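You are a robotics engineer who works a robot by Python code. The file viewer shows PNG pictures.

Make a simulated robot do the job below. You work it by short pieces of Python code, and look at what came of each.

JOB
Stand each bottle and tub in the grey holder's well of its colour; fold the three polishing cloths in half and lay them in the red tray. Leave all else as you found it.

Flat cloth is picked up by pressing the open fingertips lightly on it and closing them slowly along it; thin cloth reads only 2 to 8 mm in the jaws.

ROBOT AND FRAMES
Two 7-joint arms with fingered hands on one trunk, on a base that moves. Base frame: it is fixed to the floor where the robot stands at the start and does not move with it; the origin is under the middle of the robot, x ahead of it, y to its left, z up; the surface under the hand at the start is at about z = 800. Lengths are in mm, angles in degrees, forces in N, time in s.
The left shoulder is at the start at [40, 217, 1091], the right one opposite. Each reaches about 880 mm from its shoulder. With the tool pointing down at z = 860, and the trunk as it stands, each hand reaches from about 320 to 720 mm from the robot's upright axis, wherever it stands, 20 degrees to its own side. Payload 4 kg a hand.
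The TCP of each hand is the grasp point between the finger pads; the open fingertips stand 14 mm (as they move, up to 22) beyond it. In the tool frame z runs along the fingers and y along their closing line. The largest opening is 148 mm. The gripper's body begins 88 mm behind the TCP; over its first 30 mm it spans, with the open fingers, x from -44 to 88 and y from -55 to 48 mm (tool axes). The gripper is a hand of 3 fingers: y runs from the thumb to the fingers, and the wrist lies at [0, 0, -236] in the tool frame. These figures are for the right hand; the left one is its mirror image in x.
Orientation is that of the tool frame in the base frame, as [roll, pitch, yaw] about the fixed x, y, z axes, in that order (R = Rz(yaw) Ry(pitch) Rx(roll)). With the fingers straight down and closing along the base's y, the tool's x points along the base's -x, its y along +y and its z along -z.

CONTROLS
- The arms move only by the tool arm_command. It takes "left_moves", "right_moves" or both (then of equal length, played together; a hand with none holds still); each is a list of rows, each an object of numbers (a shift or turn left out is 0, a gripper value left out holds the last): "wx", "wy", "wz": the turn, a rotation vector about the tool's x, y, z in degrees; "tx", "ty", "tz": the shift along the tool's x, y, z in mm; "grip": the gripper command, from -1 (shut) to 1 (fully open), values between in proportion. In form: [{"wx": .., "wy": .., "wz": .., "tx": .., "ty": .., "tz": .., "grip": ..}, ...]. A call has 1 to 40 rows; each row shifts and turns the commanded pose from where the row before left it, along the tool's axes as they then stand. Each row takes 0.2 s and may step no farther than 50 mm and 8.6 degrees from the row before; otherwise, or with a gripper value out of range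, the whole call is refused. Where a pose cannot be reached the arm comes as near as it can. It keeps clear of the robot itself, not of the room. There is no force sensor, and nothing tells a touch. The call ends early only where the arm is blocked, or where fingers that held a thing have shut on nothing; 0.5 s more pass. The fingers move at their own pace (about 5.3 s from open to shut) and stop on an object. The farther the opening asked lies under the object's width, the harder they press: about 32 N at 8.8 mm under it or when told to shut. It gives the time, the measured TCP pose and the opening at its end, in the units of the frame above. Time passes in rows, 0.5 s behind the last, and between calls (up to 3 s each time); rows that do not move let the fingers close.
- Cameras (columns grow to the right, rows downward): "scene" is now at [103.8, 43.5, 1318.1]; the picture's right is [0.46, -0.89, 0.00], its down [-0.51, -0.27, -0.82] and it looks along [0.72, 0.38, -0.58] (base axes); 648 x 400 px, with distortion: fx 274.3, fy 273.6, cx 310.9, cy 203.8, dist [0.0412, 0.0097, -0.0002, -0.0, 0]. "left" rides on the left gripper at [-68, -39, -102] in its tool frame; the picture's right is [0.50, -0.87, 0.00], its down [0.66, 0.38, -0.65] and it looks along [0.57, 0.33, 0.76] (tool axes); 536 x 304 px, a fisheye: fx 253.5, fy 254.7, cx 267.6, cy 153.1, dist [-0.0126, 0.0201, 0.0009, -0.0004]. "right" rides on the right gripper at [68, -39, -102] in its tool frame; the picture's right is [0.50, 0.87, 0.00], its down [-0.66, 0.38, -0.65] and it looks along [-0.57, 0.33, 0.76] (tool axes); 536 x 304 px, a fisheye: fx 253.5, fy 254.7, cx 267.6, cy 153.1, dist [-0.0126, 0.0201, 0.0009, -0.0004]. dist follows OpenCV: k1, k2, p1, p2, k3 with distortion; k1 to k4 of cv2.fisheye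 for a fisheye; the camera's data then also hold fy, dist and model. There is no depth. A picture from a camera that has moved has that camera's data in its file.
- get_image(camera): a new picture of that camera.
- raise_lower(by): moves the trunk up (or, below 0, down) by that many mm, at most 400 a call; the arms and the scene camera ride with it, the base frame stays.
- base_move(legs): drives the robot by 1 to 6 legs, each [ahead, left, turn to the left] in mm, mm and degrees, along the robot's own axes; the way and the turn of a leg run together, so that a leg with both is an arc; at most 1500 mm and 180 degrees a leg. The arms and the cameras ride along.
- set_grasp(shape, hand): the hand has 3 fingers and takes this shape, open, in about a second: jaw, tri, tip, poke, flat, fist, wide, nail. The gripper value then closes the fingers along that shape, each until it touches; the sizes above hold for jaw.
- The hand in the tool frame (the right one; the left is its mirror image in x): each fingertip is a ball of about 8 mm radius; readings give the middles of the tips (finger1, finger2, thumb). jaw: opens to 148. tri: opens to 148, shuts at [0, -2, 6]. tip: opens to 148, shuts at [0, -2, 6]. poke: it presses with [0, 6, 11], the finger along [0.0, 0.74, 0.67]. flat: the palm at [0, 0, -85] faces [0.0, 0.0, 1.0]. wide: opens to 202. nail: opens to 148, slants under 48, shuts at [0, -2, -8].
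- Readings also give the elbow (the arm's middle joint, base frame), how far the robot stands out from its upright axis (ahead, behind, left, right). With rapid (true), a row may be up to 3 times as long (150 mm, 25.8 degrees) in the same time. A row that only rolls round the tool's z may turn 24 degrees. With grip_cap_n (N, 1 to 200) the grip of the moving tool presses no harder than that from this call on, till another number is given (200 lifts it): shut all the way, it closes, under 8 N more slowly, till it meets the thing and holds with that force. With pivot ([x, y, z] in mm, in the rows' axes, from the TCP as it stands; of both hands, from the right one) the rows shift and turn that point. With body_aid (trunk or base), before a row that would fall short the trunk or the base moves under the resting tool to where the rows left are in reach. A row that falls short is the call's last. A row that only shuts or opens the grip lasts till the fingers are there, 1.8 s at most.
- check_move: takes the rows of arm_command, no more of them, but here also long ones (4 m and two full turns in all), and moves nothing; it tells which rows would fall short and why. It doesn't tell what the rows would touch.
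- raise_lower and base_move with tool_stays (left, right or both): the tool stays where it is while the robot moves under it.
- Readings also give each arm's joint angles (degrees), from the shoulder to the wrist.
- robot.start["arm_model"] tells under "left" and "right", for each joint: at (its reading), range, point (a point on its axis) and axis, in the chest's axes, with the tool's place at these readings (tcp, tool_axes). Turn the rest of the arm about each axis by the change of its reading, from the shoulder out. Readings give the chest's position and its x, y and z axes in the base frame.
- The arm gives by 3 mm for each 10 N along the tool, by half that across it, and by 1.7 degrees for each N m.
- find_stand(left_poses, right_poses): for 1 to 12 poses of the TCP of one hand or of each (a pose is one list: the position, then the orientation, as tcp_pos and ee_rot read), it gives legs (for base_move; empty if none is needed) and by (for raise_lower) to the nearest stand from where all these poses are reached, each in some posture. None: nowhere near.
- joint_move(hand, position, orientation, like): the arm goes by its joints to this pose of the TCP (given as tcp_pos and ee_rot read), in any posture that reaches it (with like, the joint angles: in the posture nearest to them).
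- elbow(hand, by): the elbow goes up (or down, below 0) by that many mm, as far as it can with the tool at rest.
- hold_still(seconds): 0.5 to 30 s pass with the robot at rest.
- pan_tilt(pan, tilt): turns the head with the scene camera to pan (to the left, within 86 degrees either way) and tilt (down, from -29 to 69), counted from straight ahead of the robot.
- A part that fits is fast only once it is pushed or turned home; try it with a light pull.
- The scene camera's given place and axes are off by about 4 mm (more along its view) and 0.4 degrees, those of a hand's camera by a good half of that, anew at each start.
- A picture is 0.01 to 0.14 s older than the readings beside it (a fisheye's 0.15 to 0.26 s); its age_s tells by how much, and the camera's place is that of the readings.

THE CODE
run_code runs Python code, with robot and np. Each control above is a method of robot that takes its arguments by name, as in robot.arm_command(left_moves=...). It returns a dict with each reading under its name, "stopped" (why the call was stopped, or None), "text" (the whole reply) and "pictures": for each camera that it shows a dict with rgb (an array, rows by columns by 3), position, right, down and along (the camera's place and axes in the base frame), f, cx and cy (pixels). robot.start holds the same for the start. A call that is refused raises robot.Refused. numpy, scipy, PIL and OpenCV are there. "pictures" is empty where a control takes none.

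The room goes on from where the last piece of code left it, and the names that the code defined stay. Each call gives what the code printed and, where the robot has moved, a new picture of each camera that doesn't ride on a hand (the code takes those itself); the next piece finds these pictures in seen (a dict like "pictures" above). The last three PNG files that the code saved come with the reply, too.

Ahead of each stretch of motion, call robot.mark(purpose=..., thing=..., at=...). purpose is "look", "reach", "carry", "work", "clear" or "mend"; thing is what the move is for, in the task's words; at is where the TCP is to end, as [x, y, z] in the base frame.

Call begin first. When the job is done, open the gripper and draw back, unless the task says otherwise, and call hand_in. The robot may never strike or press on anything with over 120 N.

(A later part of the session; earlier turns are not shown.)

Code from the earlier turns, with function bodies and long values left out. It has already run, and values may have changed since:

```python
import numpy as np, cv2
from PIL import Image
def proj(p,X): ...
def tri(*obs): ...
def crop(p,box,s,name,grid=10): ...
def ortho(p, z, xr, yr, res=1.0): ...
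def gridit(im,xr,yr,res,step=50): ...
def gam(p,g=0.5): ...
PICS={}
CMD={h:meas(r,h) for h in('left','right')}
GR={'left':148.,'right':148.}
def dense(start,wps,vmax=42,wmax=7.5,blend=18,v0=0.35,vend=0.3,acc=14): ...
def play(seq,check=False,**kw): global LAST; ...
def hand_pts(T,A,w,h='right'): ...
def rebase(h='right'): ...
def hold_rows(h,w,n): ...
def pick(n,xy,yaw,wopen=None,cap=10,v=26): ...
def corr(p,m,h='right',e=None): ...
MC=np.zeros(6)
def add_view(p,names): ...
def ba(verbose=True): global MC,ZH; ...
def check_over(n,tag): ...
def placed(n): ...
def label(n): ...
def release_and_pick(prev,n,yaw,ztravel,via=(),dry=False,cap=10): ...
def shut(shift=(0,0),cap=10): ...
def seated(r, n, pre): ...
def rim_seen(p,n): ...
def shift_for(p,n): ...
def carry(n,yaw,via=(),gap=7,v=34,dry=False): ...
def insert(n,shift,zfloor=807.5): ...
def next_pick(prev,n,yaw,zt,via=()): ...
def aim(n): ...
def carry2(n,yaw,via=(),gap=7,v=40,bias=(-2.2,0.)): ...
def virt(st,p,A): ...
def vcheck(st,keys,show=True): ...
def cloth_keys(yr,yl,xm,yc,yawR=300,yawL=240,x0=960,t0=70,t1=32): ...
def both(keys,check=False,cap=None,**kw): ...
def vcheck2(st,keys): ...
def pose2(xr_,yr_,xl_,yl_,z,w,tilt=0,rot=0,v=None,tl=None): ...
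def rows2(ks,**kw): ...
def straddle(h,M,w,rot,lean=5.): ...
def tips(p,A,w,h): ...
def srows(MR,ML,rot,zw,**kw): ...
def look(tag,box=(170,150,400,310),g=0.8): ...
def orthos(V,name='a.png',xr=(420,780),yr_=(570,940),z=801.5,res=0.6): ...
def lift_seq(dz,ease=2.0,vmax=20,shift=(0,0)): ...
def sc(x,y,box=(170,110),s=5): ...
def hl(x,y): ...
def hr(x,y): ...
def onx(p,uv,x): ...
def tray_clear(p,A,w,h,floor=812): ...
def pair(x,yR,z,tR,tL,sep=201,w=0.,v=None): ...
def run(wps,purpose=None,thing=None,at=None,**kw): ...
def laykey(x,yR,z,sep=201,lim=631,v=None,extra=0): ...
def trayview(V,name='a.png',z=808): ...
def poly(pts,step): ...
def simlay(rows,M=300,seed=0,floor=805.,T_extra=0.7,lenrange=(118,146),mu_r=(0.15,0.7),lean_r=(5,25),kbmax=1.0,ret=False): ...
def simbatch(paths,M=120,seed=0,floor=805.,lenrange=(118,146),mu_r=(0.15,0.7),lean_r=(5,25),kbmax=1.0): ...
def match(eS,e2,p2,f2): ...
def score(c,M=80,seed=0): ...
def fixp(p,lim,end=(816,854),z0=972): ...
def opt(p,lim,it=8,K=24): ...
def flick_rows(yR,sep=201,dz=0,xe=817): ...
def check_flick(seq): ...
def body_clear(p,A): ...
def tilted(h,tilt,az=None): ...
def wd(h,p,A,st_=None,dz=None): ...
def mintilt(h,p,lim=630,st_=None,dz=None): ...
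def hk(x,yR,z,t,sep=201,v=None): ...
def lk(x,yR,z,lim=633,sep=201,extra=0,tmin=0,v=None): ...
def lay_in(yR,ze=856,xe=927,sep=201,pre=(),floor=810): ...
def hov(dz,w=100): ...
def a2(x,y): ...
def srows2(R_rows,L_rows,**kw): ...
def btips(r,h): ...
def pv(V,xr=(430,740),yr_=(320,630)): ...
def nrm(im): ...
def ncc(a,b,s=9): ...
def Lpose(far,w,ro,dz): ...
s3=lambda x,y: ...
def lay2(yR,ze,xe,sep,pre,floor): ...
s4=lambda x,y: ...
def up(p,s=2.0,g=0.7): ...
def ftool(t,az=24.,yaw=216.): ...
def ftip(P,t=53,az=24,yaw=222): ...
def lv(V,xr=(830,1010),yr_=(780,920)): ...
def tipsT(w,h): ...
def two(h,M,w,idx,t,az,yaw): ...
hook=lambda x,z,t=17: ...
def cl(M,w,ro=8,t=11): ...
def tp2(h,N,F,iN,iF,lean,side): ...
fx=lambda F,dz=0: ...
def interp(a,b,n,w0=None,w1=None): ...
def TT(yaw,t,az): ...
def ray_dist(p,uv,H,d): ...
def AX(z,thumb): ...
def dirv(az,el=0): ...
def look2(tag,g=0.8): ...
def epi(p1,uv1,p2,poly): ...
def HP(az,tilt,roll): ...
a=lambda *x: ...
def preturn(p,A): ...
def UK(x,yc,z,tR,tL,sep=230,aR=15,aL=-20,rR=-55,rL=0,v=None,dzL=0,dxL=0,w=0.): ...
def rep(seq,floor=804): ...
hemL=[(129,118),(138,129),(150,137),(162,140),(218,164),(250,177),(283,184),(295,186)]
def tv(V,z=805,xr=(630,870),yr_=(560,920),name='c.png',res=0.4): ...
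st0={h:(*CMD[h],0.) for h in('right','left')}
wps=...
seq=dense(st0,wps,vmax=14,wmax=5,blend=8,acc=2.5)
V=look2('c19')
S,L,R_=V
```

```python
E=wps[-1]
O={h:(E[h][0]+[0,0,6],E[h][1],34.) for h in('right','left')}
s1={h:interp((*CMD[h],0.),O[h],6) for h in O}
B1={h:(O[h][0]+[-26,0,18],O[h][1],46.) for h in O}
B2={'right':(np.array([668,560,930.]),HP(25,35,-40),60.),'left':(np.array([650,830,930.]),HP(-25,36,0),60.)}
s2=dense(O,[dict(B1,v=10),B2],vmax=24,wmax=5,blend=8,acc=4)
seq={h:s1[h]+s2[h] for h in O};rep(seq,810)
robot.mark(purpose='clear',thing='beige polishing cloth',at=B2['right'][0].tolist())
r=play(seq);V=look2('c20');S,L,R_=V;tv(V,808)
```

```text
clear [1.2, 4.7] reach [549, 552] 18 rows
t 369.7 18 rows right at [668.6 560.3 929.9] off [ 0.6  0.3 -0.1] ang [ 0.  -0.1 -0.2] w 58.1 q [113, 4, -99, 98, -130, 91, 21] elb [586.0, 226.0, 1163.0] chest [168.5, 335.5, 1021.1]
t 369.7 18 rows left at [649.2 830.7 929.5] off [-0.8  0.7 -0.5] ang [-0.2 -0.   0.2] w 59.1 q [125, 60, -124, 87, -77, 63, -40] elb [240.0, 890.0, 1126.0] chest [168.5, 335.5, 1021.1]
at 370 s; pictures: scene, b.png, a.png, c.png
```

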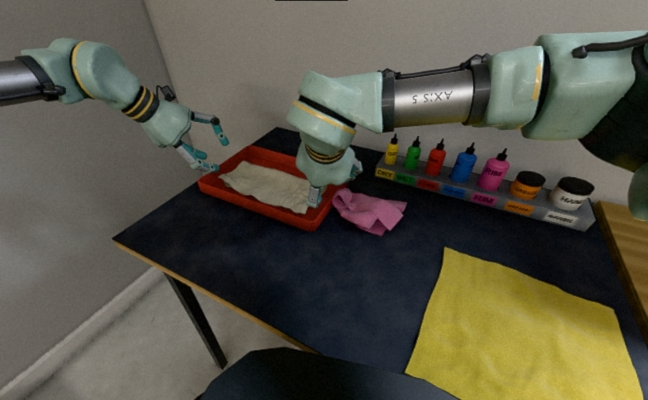

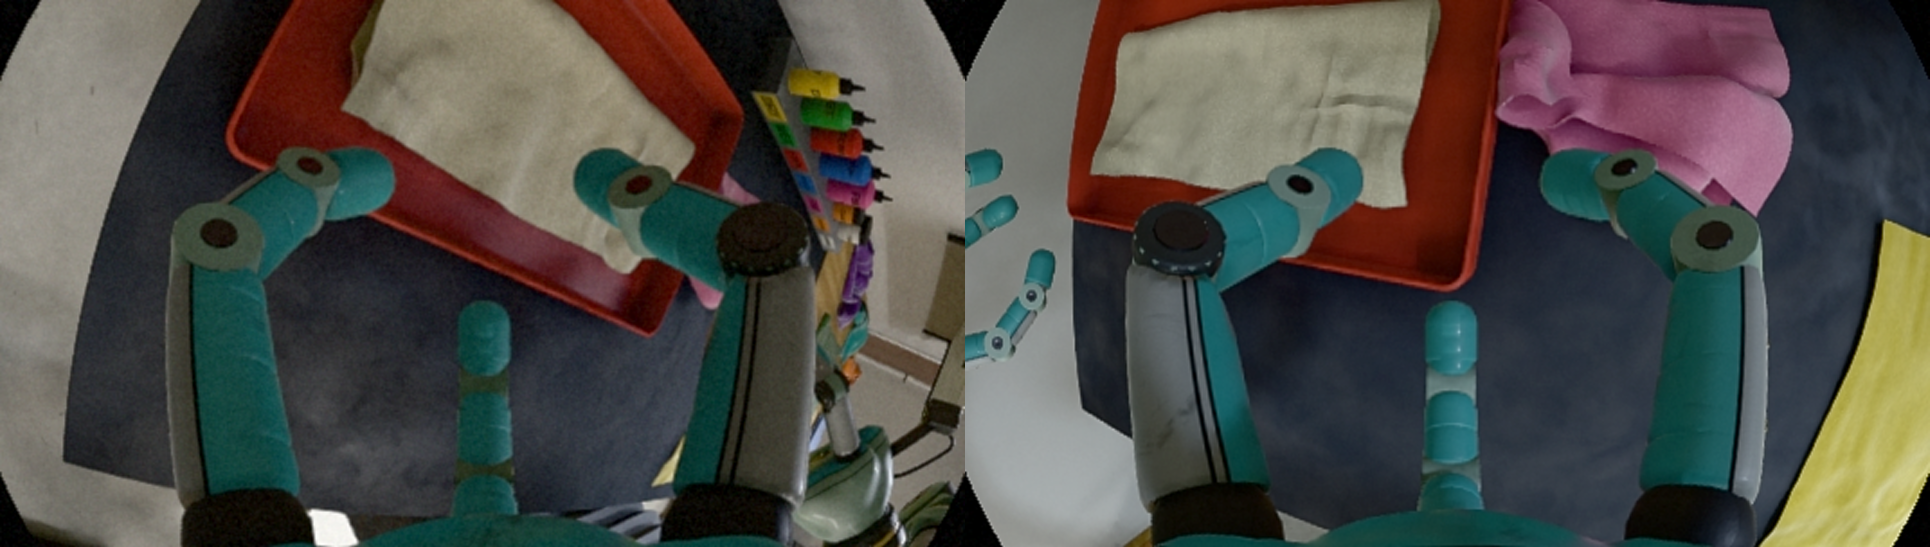

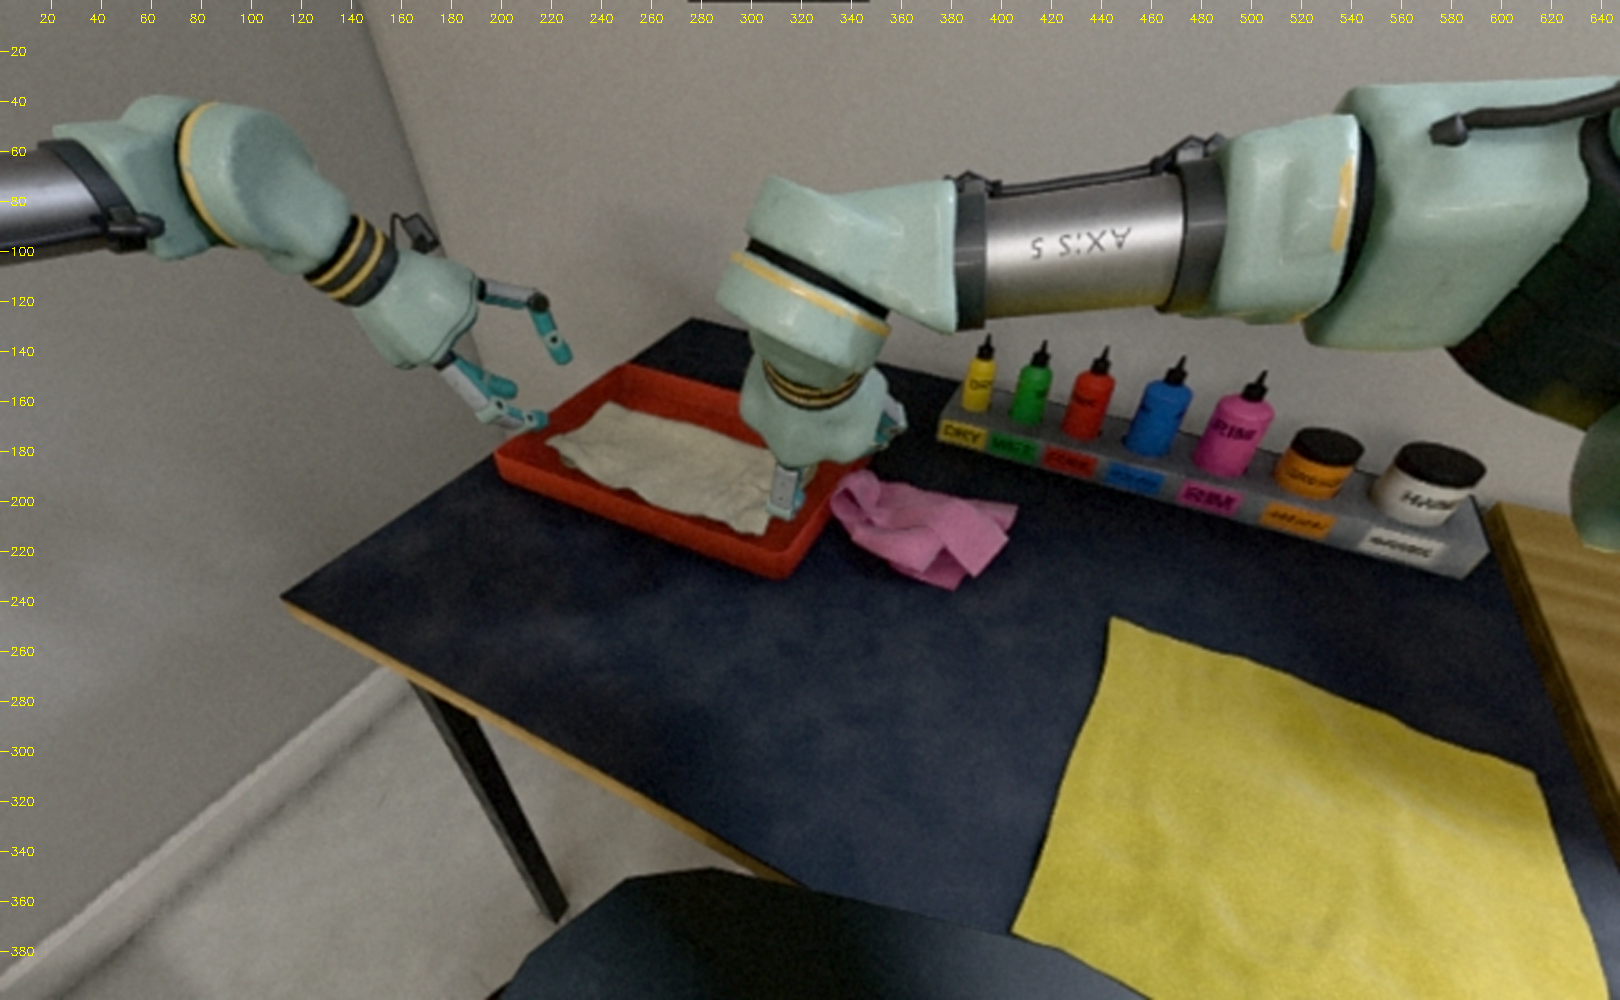

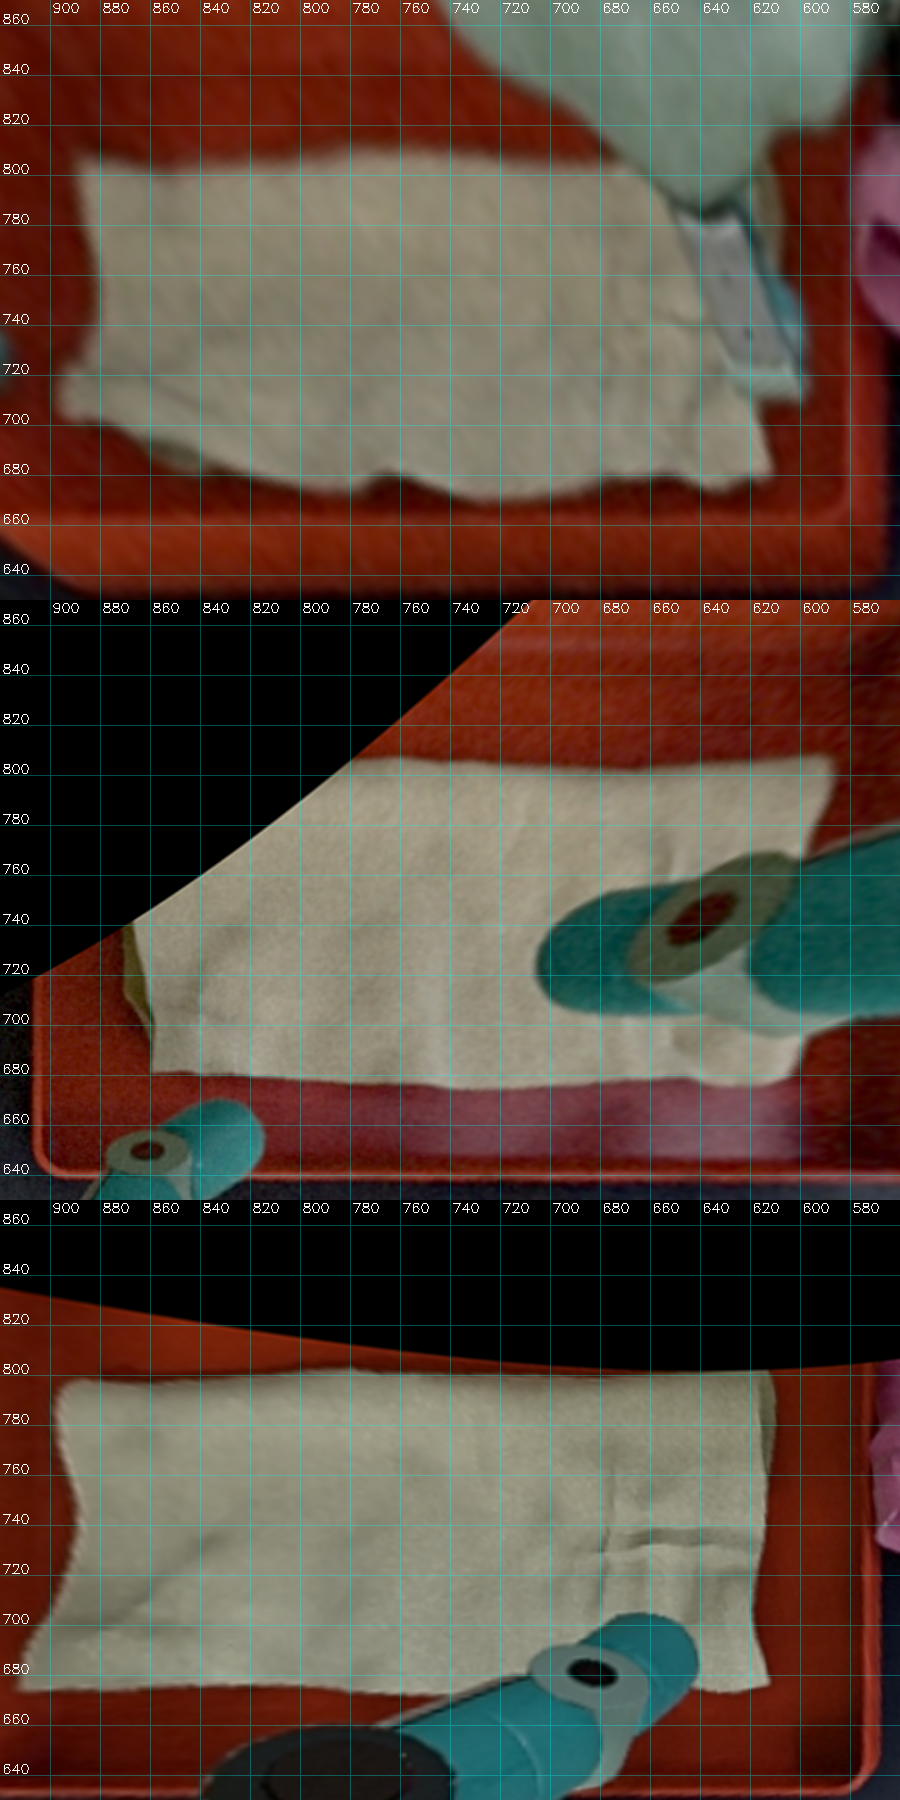

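```python
def cr(p,box,s,g=0.8):
    crop(gam(p,g),box,s,'tmp.png',10);return np.array(Image.open('tmp.png'))
Image.fromarray(np.hstack([cr(PICS['c20_right'],(285,0,475,140),5),cr(PICS['c19_right'],(360,0,536,140),5)])).save('a.png')
Image.fromarray(np.hstack([cr(PICS['c18_right'],(310,160,500,304),5),cr(PICS['c15_left'],(35,80,143,176),7.5,0.7)[:720]])).save('b.png')
Image.fromarray(np.hstack([cr(PICS['c20_scene'],(322,178,416,244),10),cr(PICS['c15_scene'],(200,215,290,281),10)])).save('c.png')
```

```text
at 370 s; pictures: b.png, tmp.png, c.png
```

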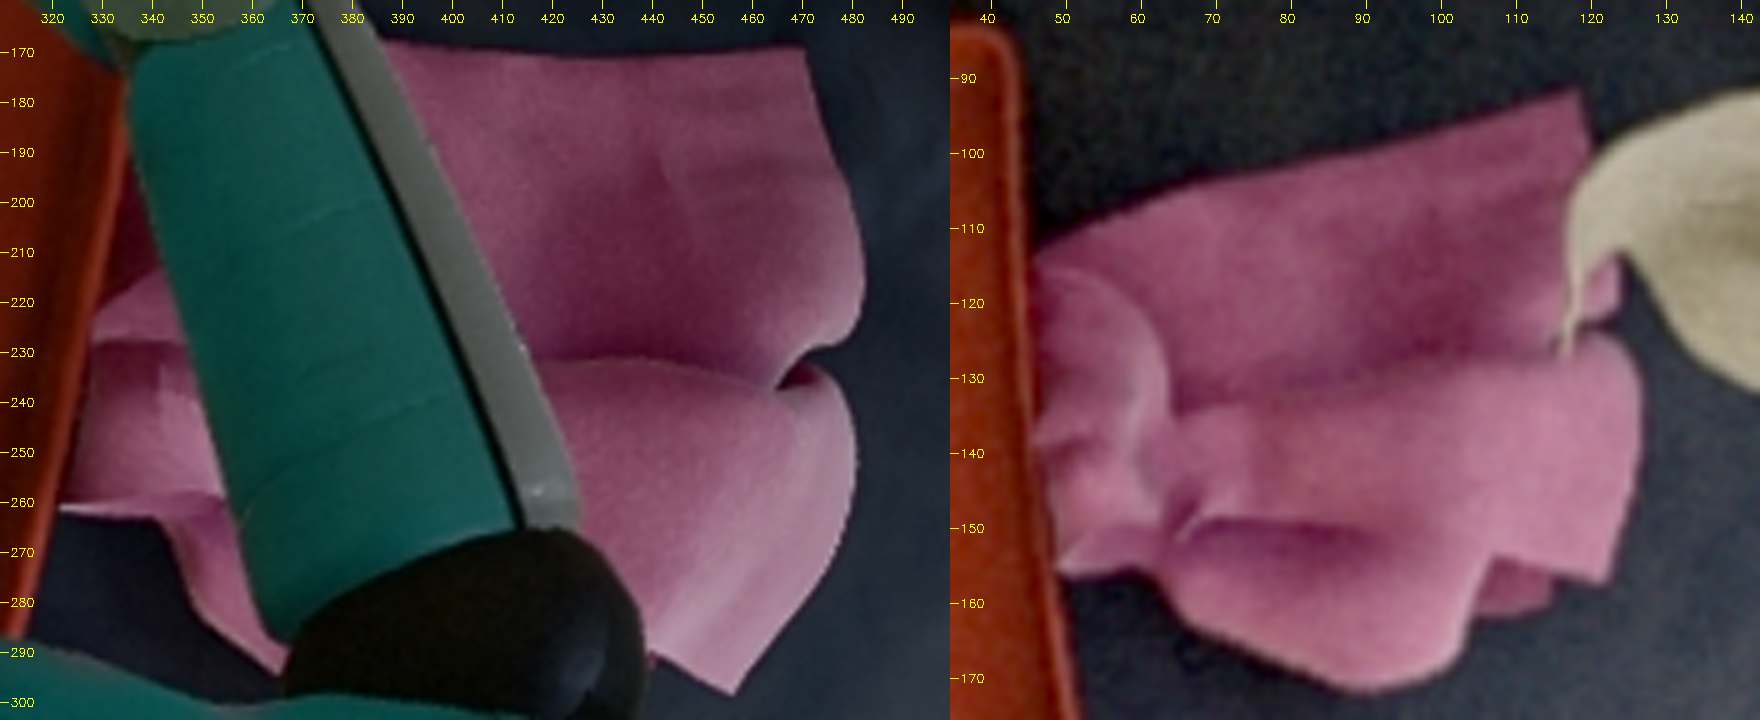

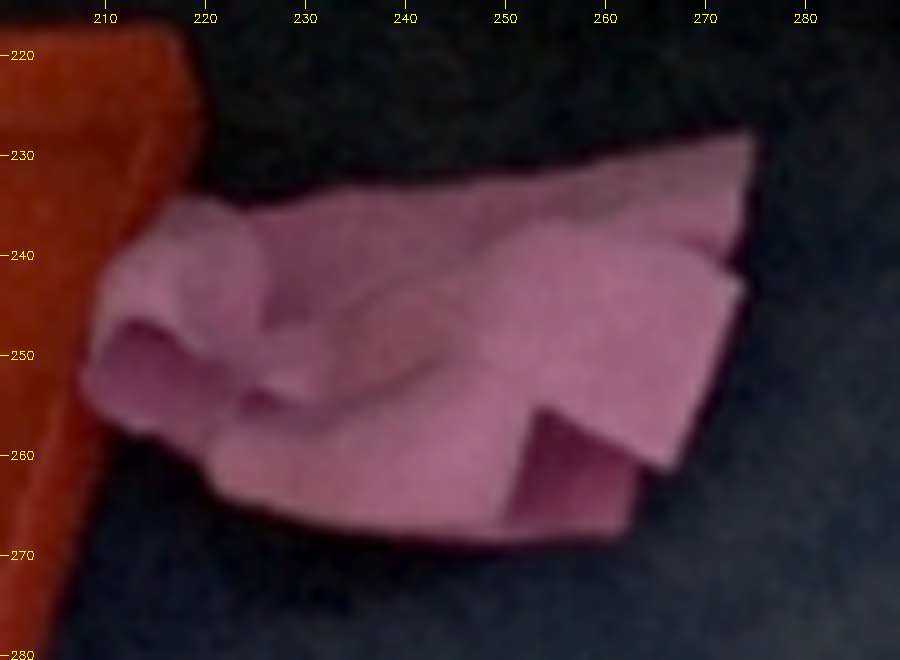

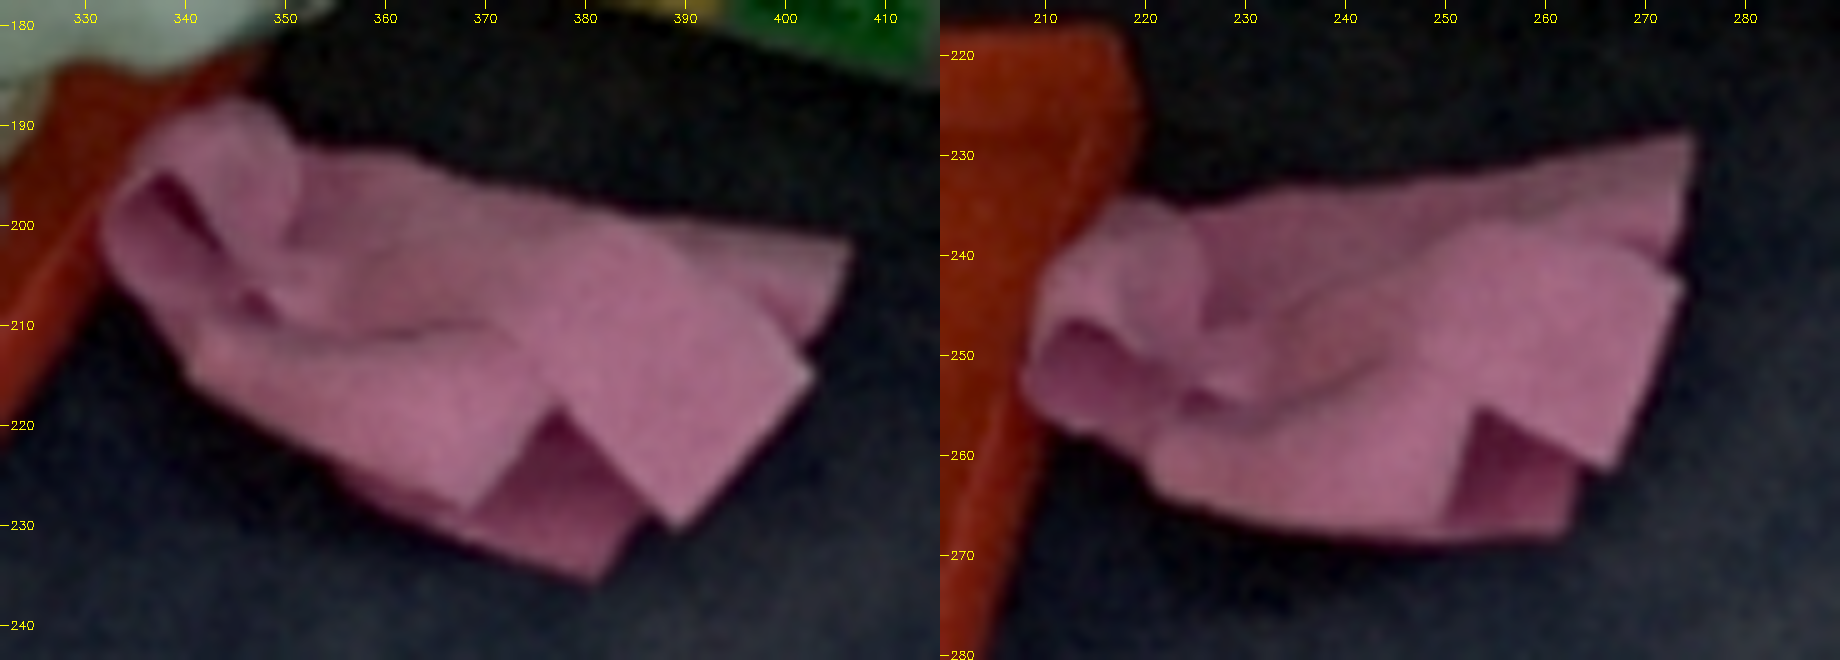

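```python
S20,S15,R18,R19,R20,L15=[PICS[k] for k in('c20_scene','c15_scene','c18_right','c19_right','c20_right','c15_left')]
R18c,R19c,R20c=[corr(p,MC) for p in (R18,R19,R20)]
print('near top corner',tri((S20,a(389,230.3)),(S15,a(266.5,261.3)),(R18c,a(456,298.3)),(L15,a(122.3,157))))
print('far corner',tri((S20,a(406.5,201.8)),(S15,a(274.8,227.7)),(R18c,a(470.3,169)),(L15,a(118.3,91.7))))
print('low corner',tri((S20,a(381,235.7)),(S15,a(262,268)),(L15,a(114,159.7))))
print('fold bend',tri((S20,a(402.8,215)),(S15,a(274,243)),(L15,a(126.7,131))))
print('notch',tri((S20,a(377,218)),(S15,a(253.7,255)),(L15,a(106.8,153.5))))
print('by rim',tri((R18c,a(321.5,261)),(L15,a(48.5,155.3)),(R19c,a(376,90.5))))
im=np.hstack([cr(R20,(285,0,475,140),5),cr(R19,(360,0,536,140),5)]);Image.fromarray(im).save('a.png')
```

```text
near top corner (array([705.7, 418.7, 819.7]), [[1.1, 0.2], [-0.7, -0.2], [-0.2, -1.5], [0.1, 0.9]])
far corner (array([840.2, 408.5, 801.6]), [[0.7, 0.6], [-0.7, -0.3], [0.0, -1.5], [0.2, 0.7]])
low corner (array([703.6, 432. , 796.9]), [[0.8, 0.7], [-0.7, -0.4], [-0.2, 0.1]])
fold bend (array([757.6, 403.8, 827.1]), [[0.8, 0.5], [-1.0, 0.0], [0.3, -0.3]])
notch (array([719.8, 451.4, 828.2]), [[0.6, 0.7], [-1.0, -0.2], [0.4, -0.3]])
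by rim (array([731.2, 566.9, 830.4]), [[-0.0, -0.9], [0.3, 1.2], [-0.2, -2.5]])
at 370 s; pictures: tmp.png, a.png
```

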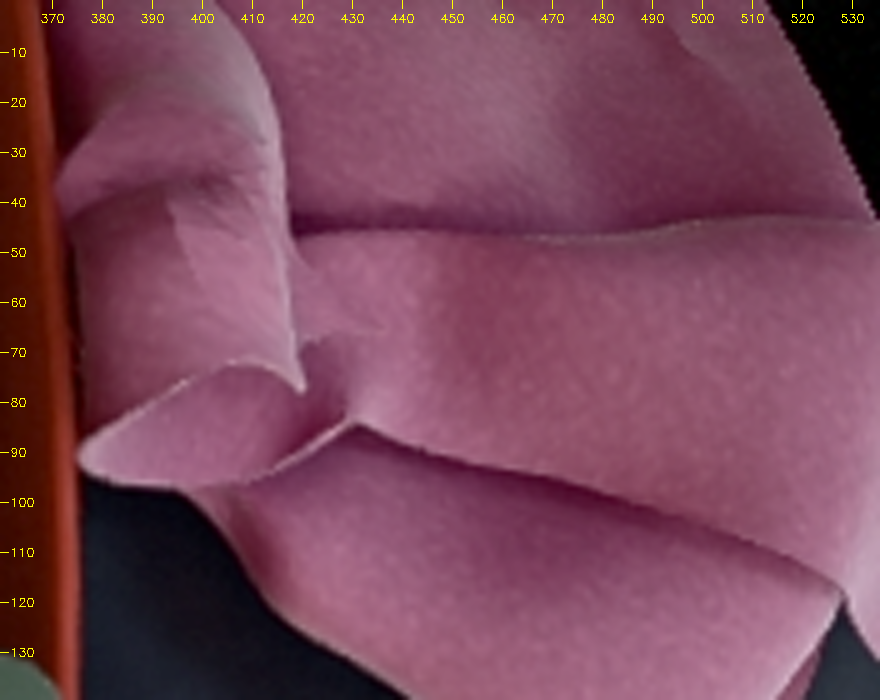

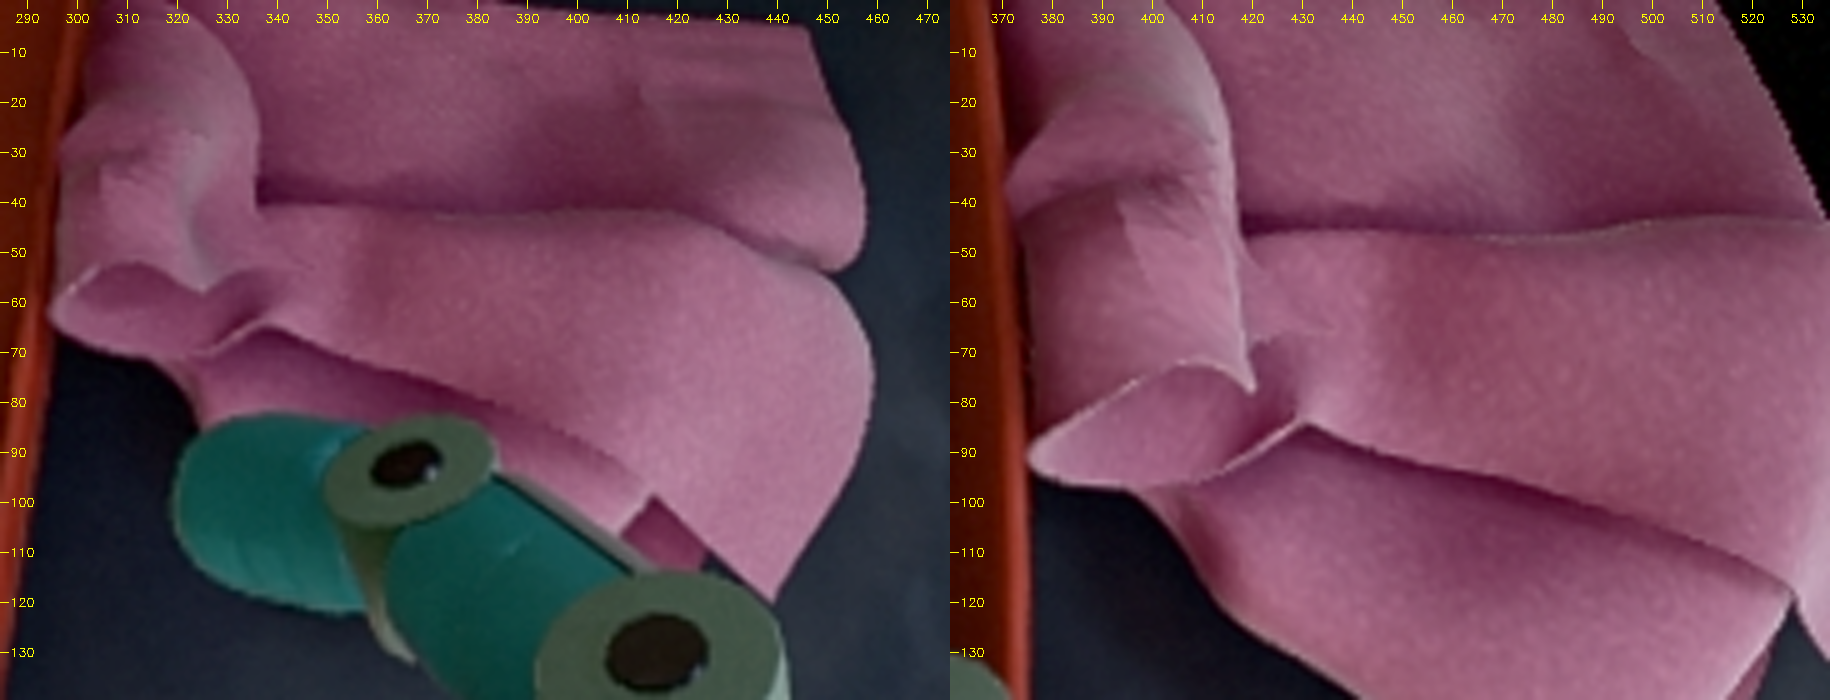

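```python
print('A tip',tri((R19c,a(420,77.7)),(R20c,a(325,58))),tri((R19c,a(420,77.7)),(R20c,a(325,58)),(S20,a(344.5,204))))
e20=[(325,58),(319,54),(311,51.8),(303,53.5),(297,58.5),(294.5,62),(298,66.5),(308,70),(320,71),(328,69),(337,64.5),(350,68),(370,74.5),(390,84),(405,92),(415,98),(428,109),(439,119.5)]
eS=[(344.5,204),(341,198.5),(338,194.7),(334,197),(331.5,201),(334,206),(340,210),(349,210.5),(357,212),(367,210),(377,218),(389,230)]
for uv in ((414,73.5),(405,71.7),(396,75.7),(385,83),(376,90.5),(385,96),(400,97),(415,93),(430,84),(450,90),(480,98),(510,109),(527,118)): print(uv,epi(R19c,uv,R20c,e20),epi(R19c,uv,S20,eS))
print('A hem side',[epi(R19c,uv,R20c,[(325,58),(322,49),(323,40),(328,32),(333,25),(330,12),(322,3)]) for uv in((418,65),(416,50),(415,35),(413,20))])
print('E side',[epi(S20,uv,R18c,[(456,298.3),(466,286),(476,272),(480.5,255),(479,242),(473,234)]) for uv in((392.5,226.5),(396,222.5),(400,218))])
print('E hem',[epi(S20,uv,R20c,e20) for uv in((385,226),(381,222),(377,218))], tri((S20,a(389,230.3)),(R20c,a(439,119.5))))
print(R19['position'],R20['position'])
```

```text
A tip (array([737.7, 540. , 832.6]), [[-0.1, 0.4], [0.1, -0.3]]) (array([739.7, 537.5, 823. ]), [[-2.3, -0.1], [2.8, 0.7], [-0.5, -0.4]])
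(414, 73.5) (array([739.6, 545. , 836. ]), np.float64(0.4)) (array([741.3, 541.4, 826.8]), np.float64(0.0))
(405, 71.7) (array([742.4, 546.6, 825.1]), np.float64(0.0)) (array([748.1, 536.2, 795.9]), np.float64(0.1))
(396, 75.7) (array([756.6, 522.5, 730.3]), np.float64(0.0)) (array([744.9, 543.4, 796.1]), np.float64(0.0))
(385, 83) (array([748.6, 535. , 732.7]), np.float64(0.0)) (array([738.1, 554.3, 804.4]), np.float64(0.1))
(376, 90.5) (array([737.4, 551.8, 765. ]), np.float64(0.0)) (array([730.2, 566. , 826.9]), np.float64(0.1))
(385, 96) (array([729.1, 555.2, 806.7]), np.float64(0.0)) (array([728.2, 557.8, 816.3]), np.float64(0.0))
(400, 97) (array([728. , 547.2, 814.8]), np.float64(0.1)) (array([728.4, 546.1, 811.5]), np.float64(0.0))
(415, 93) (array([730.9, 536.9, 815.6]), np.float64(0.1)) (array([731.6, 534.5, 809.6]), np.float64(0.0))
(430, 84) (array([783.2, 384.7, 516. ]), np.float64(0.0)) (array([738.5, 522.1, 808.2]), np.float64(0.0))
(450, 90) (array([754.4, 425.5, 666.6]), np.float64(0.0)) (array([734.7, 509.1, 813.8]), np.float64(0.1))
(480, 98) (array([730.6, 486.2, 818. ]), np.float64(0.0)) (array([729.7, 491.8, 825.6]), np.float64(0.1))
(510, 109) (array([722.1, 491.8, 856. ]), np.float64(0.0)) (array([723.4, 475.5, 838.4]), np.float64(0.1))
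(527, 118) (array([718.4, 471.1, 850.1]), np.float64(0.1)) (array([719.6, 439. , 819.4]), np.float64(0.0))
A hem side [(array([744.2, 542.9, 837.8]), np.float64(0.8)), (array([752.5, 543.7, 838.5]), np.float64(0.1)), (array([764.3, 539.9, 830.4]), np.float64(0.0)), (array([776.6, 537.3, 824.2]), np.float64(0.0))]
E side [(array([713.8, 416.8, 825.5]), np.float64(0.2)), (array([725. , 412.9, 829.4]), np.float64(0.2)), (array([740.9, 408.6, 831.2]), np.float64(0.0))]
E hem [(array([710.7, 431.5, 823. ]), np.float64(0.1)), (array([714.4, 442. , 827. ]), np.float64(0.0)), (array([718.1, 452.7, 831.2]), np.float64(0.1))] (array([704.3, 420.1, 821.5]), [[0.4, -0.2], [-0.8, 0.3]])
[712.2 598.7 972.3] [ 680.9  536.8 1056.2]
at 370 s; pictures: none, as the robot has not moved
```

```python
def bytip(h,P,A,w,i): return (np.array(P,float)-A@tipsT(w,h)[i],A,float(w))
def bymid(P,A,w): return (np.array(P,float)-6*A[:,2],A,float(w))
AE=HP(24,55,0);AA=HP(-8,44,180)
R1=bymid([716,425,865],AE,50);R2=bymid([726,429.5,828],AE,50)
L1=bytip('left',[700,560,875],AA,34,2);L2=bytip('left',[712,552,828],AA,32,2)
mid={'right':(np.array([680,470,920.]),HP(25,45,-20),55.),'left':(np.array([665,690,935.]),HP(-15,40,90),45.)}
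st0={h:(*CMD[h],GR[h]) for h in('right','left')}
seq=dense(st0,[mid,{'right':R1,'left':L1},{'right':R2,'left':L2,'v':12}],vmax=32,wmax=8,blend=12,acc=6);rep(seq)
def mutual(seq):
    m=999
    for (p,A,w),(q,B,v) in zip(seq['right'],seq['left']):
        X,rx=hand_pts(p,A,w,'right');Y,ry=hand_pts(q,B,v,'left');m=min(m,(np.linalg.norm(X[:,None]-Y[None],axis=2)-rx[:,None]-ry[None]).min())
    return round(m)
print(mutual(seq),tips(*R2,'right'),tips(*L2,'left'),[(hand_pts(*P,h)[0][:,2]-hand_pts(*P,h)[1]).min() for P,h in((R2,'right'),(L2,'left'))])
c=play(seq,check=True)
```

```text
clear [60.4, -1.7] reach [473, 512] 30 rows
44 [[729.  399.5 814.5]
 [705.7 451.8 814.5]
 [743.3 437.2 855. ]] [[734.8 527.8 853. ]
 [740.5 569.  853. ]
 [712.  552.  828. ]] [np.float64(803.9839912692316), np.float64(817.5)]
30 rows; right hand would fall short: row 24, 26, 29 (row 24: joint 5 at its end (1 is at the shoulder); short by 4.0 mm and 1.0 degrees; another posture of the arm reaches the last pose; with body_aid the robot looks for a place from which the rows are in reach)
left fingertips at the last pose, as now bent (base frame): [[738.0, 517.0, 856.0], [747.0, 581.0, 856.0], [703.0, 555.0, 817.0]]
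right fingertips at the last pose, as now bent (base frame): [[730.0, 396.0, 812.0], [703.0, 456.0, 812.0], [746.0, 439.0, 858.0]]
at 370 s; pictures: scene
```

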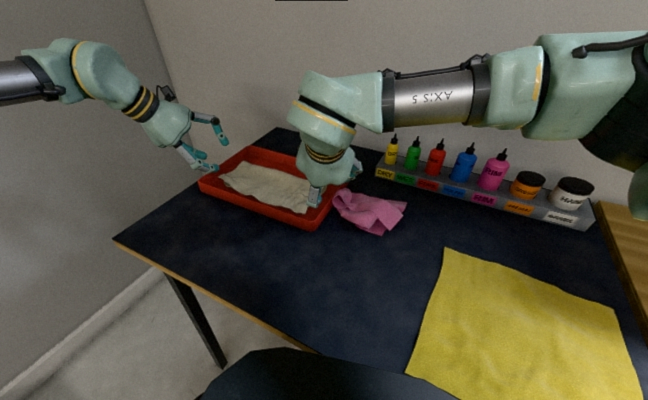

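```python
AE=HP(28,44,0);AA=HP(0,44,180)
R1=bymid([718,425,868],AE,50);R2=bymid([726,429.5,827],AE,50)
L1=bytip('left',[700,556,875],AA,34,2);L2=bytip('left',[712,552,828],AA,32,2)
mid={'right':(np.array([685,465,920.]),HP(27,40,-20),55.),'left':(np.array([665,690,935.]),HP(-12,40,90),45.)}
seq=dense(st0,[mid,{'right':R1,'left':L1},{'right':R2,'left':L2,'v':12}],vmax=32,wmax=8,blend=12,acc=6);rep(seq)
print(mutual(seq),tips(*R2,'right'),tips(*L2,'left'),[(hand_pts(*P,h)[0][:,2]-hand_pts(*P,h)[1]).min() for P,h in((R2,'right'),(L2,'left'))])
c=play(seq,check=True)
```

```text
clear [60.5, 5.1] reach [473, 511] 29 rows
28 [[728.9 398.7 815.5]
 [702.1 449.2 815.5]
 [747.  440.6 849.9]] [[737.9 531.2 853. ]
 [737.9 572.8 853. ]
 [712.  552.  828. ]] [np.float64(805.0381368874266), np.float64(817.5)]
29 rows; every row is in reach
left fingertips at the last pose, as now bent (base frame): [[743.0, 521.0, 857.0], [743.0, 585.0, 857.0], [703.0, 553.0, 818.0]]
right fingertips at the last pose, as now bent (base frame): [[730.0, 395.0, 813.0], [699.0, 453.0, 813.0], [750.0, 443.0, 852.0]]
at 370 s; pictures: scene
```

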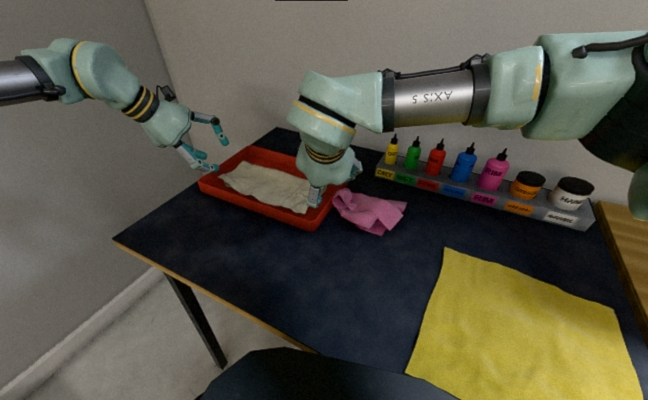

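```python
robot.mark(purpose='reach',thing='pink polishing cloth',at=R2[0].round().tolist())
r=play(seq);V=look2('c21');S,L,R_=V;print(btips(r,'left'),btips(r,'right'))
Image.fromarray(np.hstack([cr(L,(170,20,400,200),4,0.6),cr(R_,(150,20,380,200),4,0.8)])).save('c.png')
```

```text
t 376.7 29 rows right at [722.7 428.5 830.2] off [ 0.4  1.  -1.1] ang [-0.2  0.1 -0.1] w 50.0 q [95, 28, -101, 120, -161, 90, 62] elb [622.0, 80.0, 1048.0] chest [169.3, 333.7, 1020.8]
t 376.7 29 rows left at [725.3 553.5 848. ] off [ 0.2  1.5 -1. ] ang [-0.   0.3  0.1] w 33.6 q [119, 22, -130, 113, -144, 55, -96] elb [421.0, 743.0, 1171.0] chest [169.3, 333.7, 1020.8]
[[737.8, 532.0, 852.0], [738.6, 574.4, 852.2], [711.7, 552.9, 826.2]] [[729.1, 398.7, 813.9], [702.1, 449.8, 814.3], [747.6, 442.1, 848.8]]
at 377 s; pictures: scene, a.png, tmp.png, c.png
```

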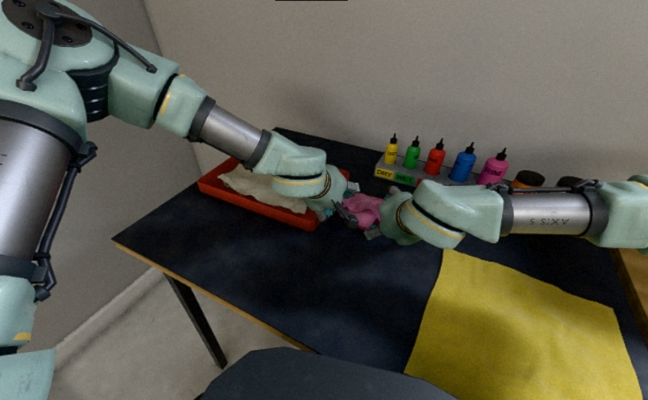

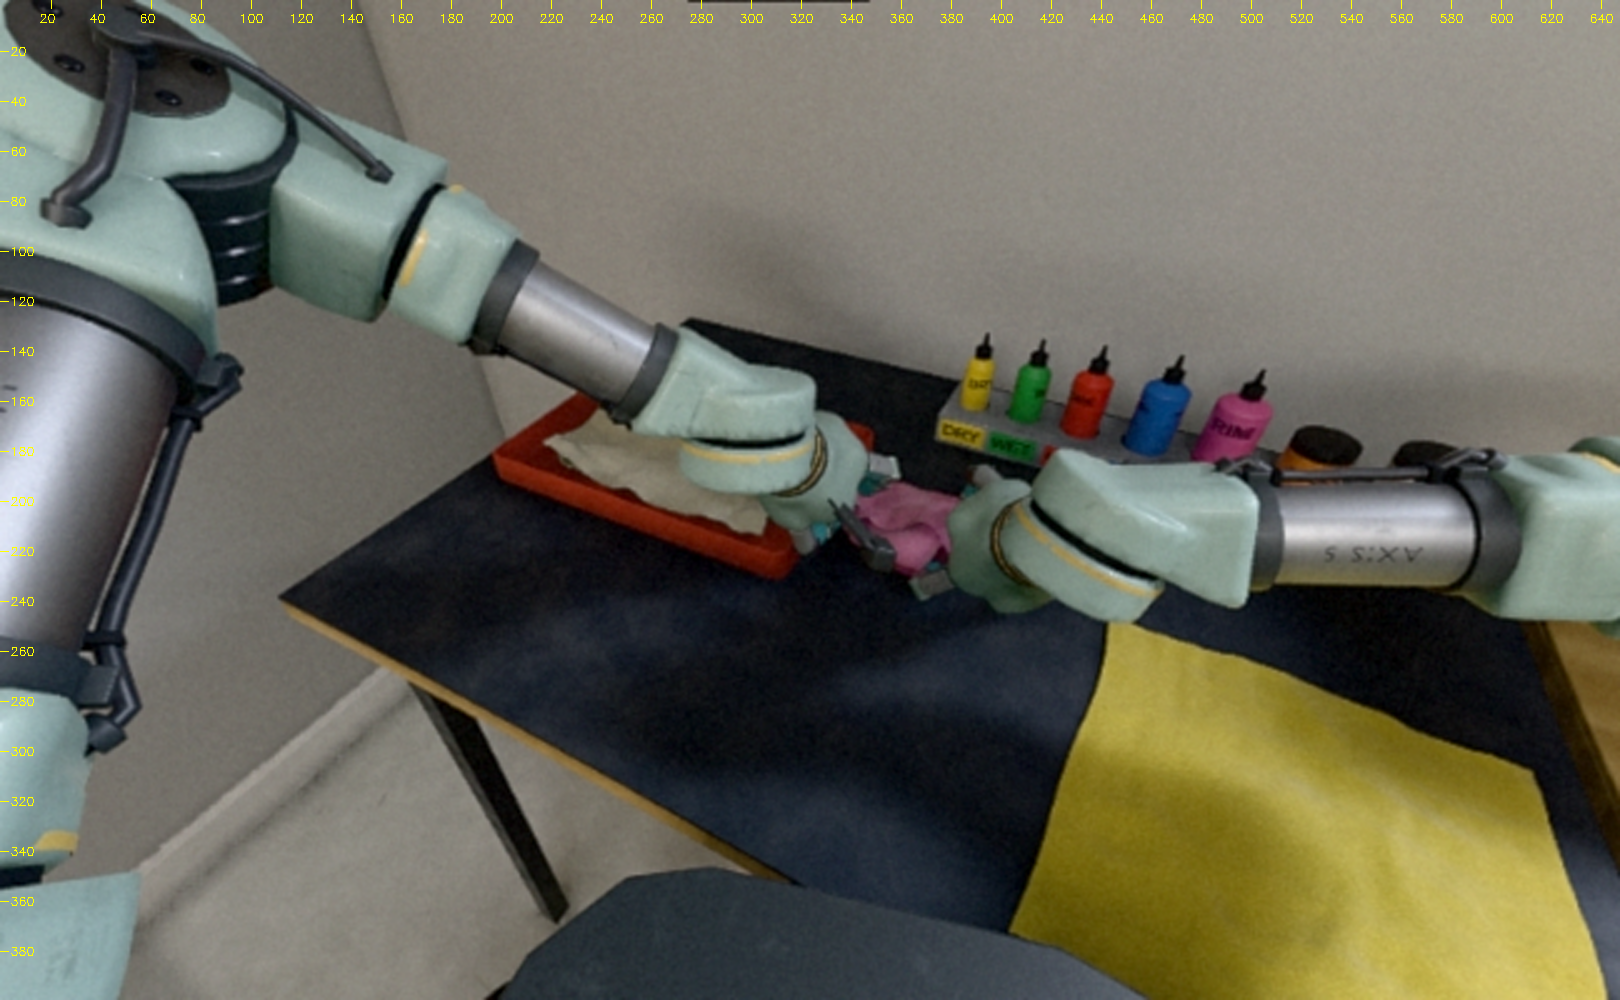

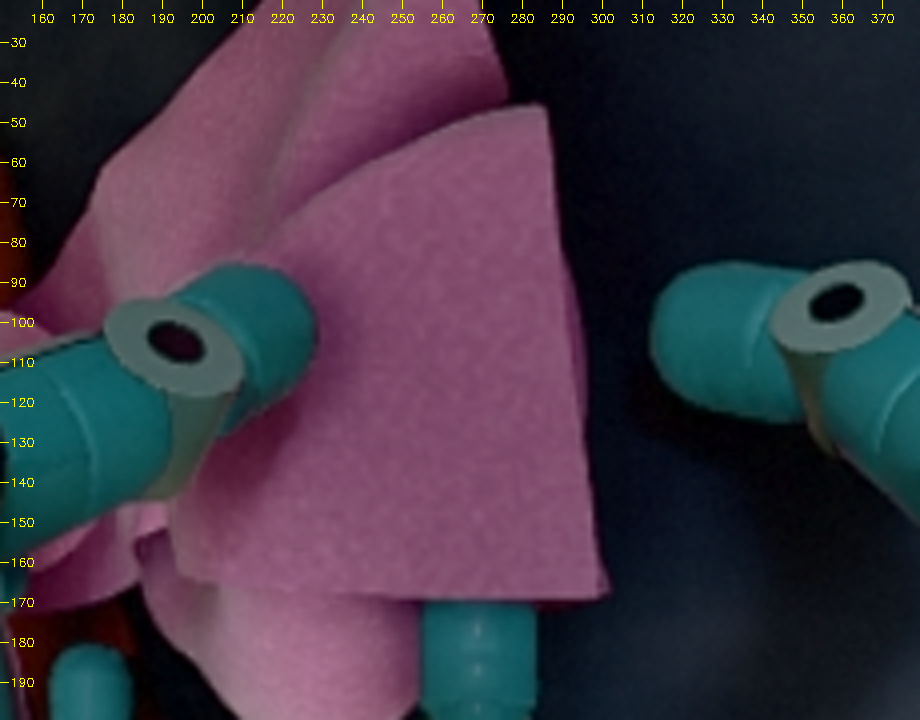

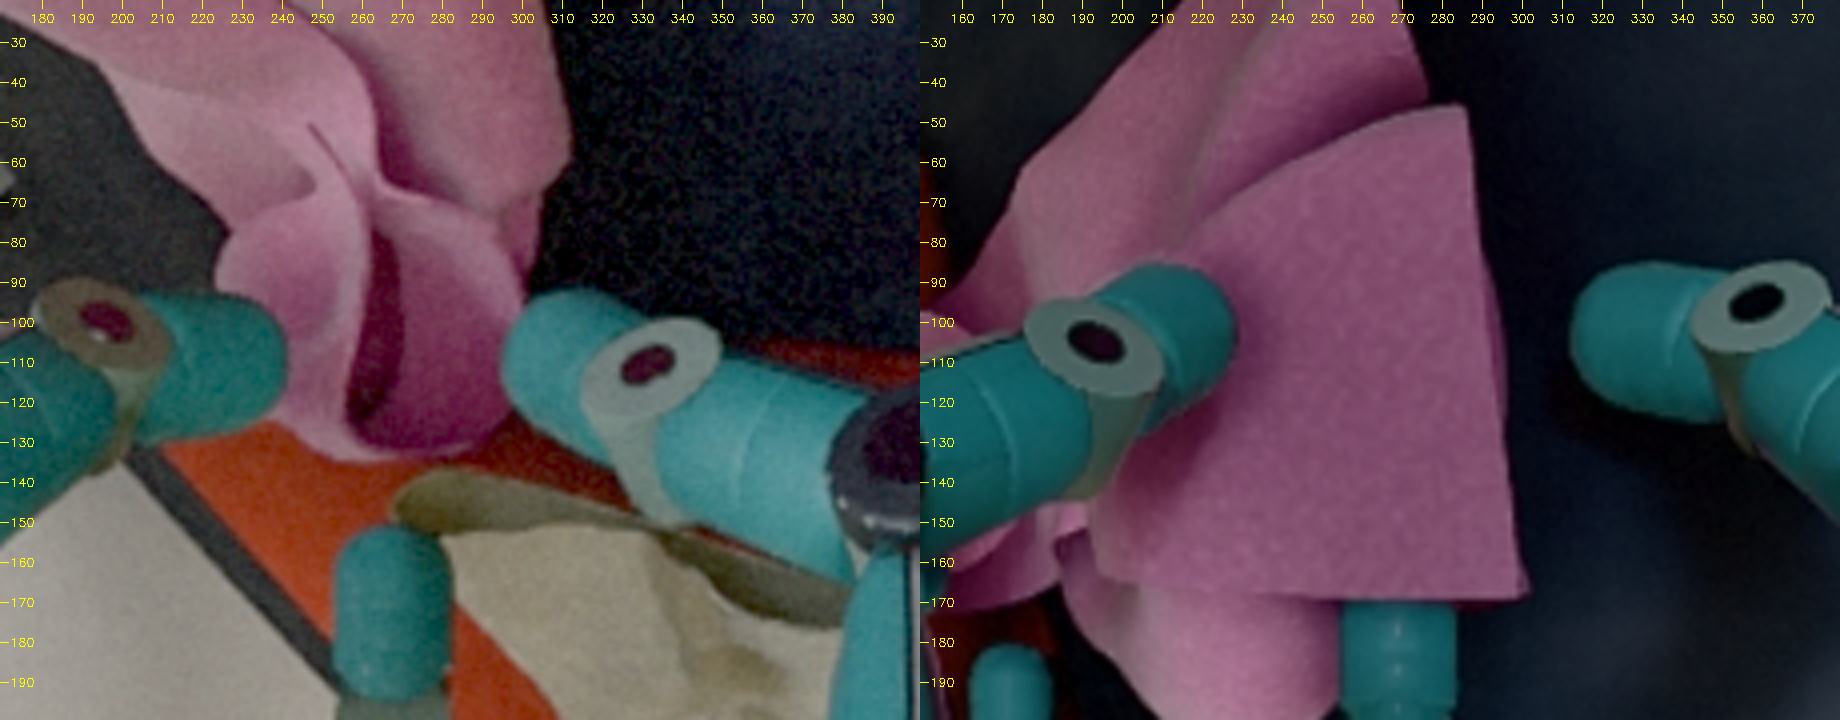

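```python
crop(gam(L,0.55),(210,40,340,150),10,'a.png',10)
mouth=[(264,66),(261,78),(261,92),(259,105),(256,118),(258,128),(268,132),(282,132),(293,128),(299,118),(302,100),(296,82),(285,73),(273,69)]
for uv in ((420,77.7),(414,73.5),(405,71.7),(396,75.7),(385,83),(376,90.5)): print(uv,epi(R19c,uv,L,mouth[:8]))
for uv in ((376,90.5),(385,96),(400,97),(415,93)): print(uv,epi(R19c,uv,L,mouth[7:]))
for X in ((738,540,832),(745,552,826),(752,552,826),(735,552,826)): print(X,proj(L,X).round())
print(L['position'])
```

```text
(420, 77.7) (array([739.6, 536.2, 823.7]), np.float64(0.1))
(414, 73.5) (array([741.6, 540.8, 825.4]), np.float64(0.1))
(405, 71.7) (array([740.6, 549.9, 834.3]), np.float64(3.7))
(396, 75.7) (array([738.4, 554.9, 832.2]), np.float64(13.4))
(385, 83) (array([734.3, 561.1, 829.7]), np.float64(8.6))
(376, 90.5) (array([730.1, 566.2, 827.9]), np.float64(11.7))
(376, 90.5) (array([730.2, 566. , 826.9]), np.float64(0.0))
(385, 96) (array([728.5, 557. , 813.5]), np.float64(0.2))
(400, 97) (array([728.4, 545.9, 811. ]), np.float64(0.4))
(415, 93) (array([731.2, 536.1, 813.8]), np.float64(0.4))
(738, 540, 832) [257.  98.]
(745, 552, 826) [267. 106.]
(752, 552, 826) [260. 106.]
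(735, 552, 826) [278. 107.]
[626.6 485.5 893.7]
at 377 s; pictures: a.png
```

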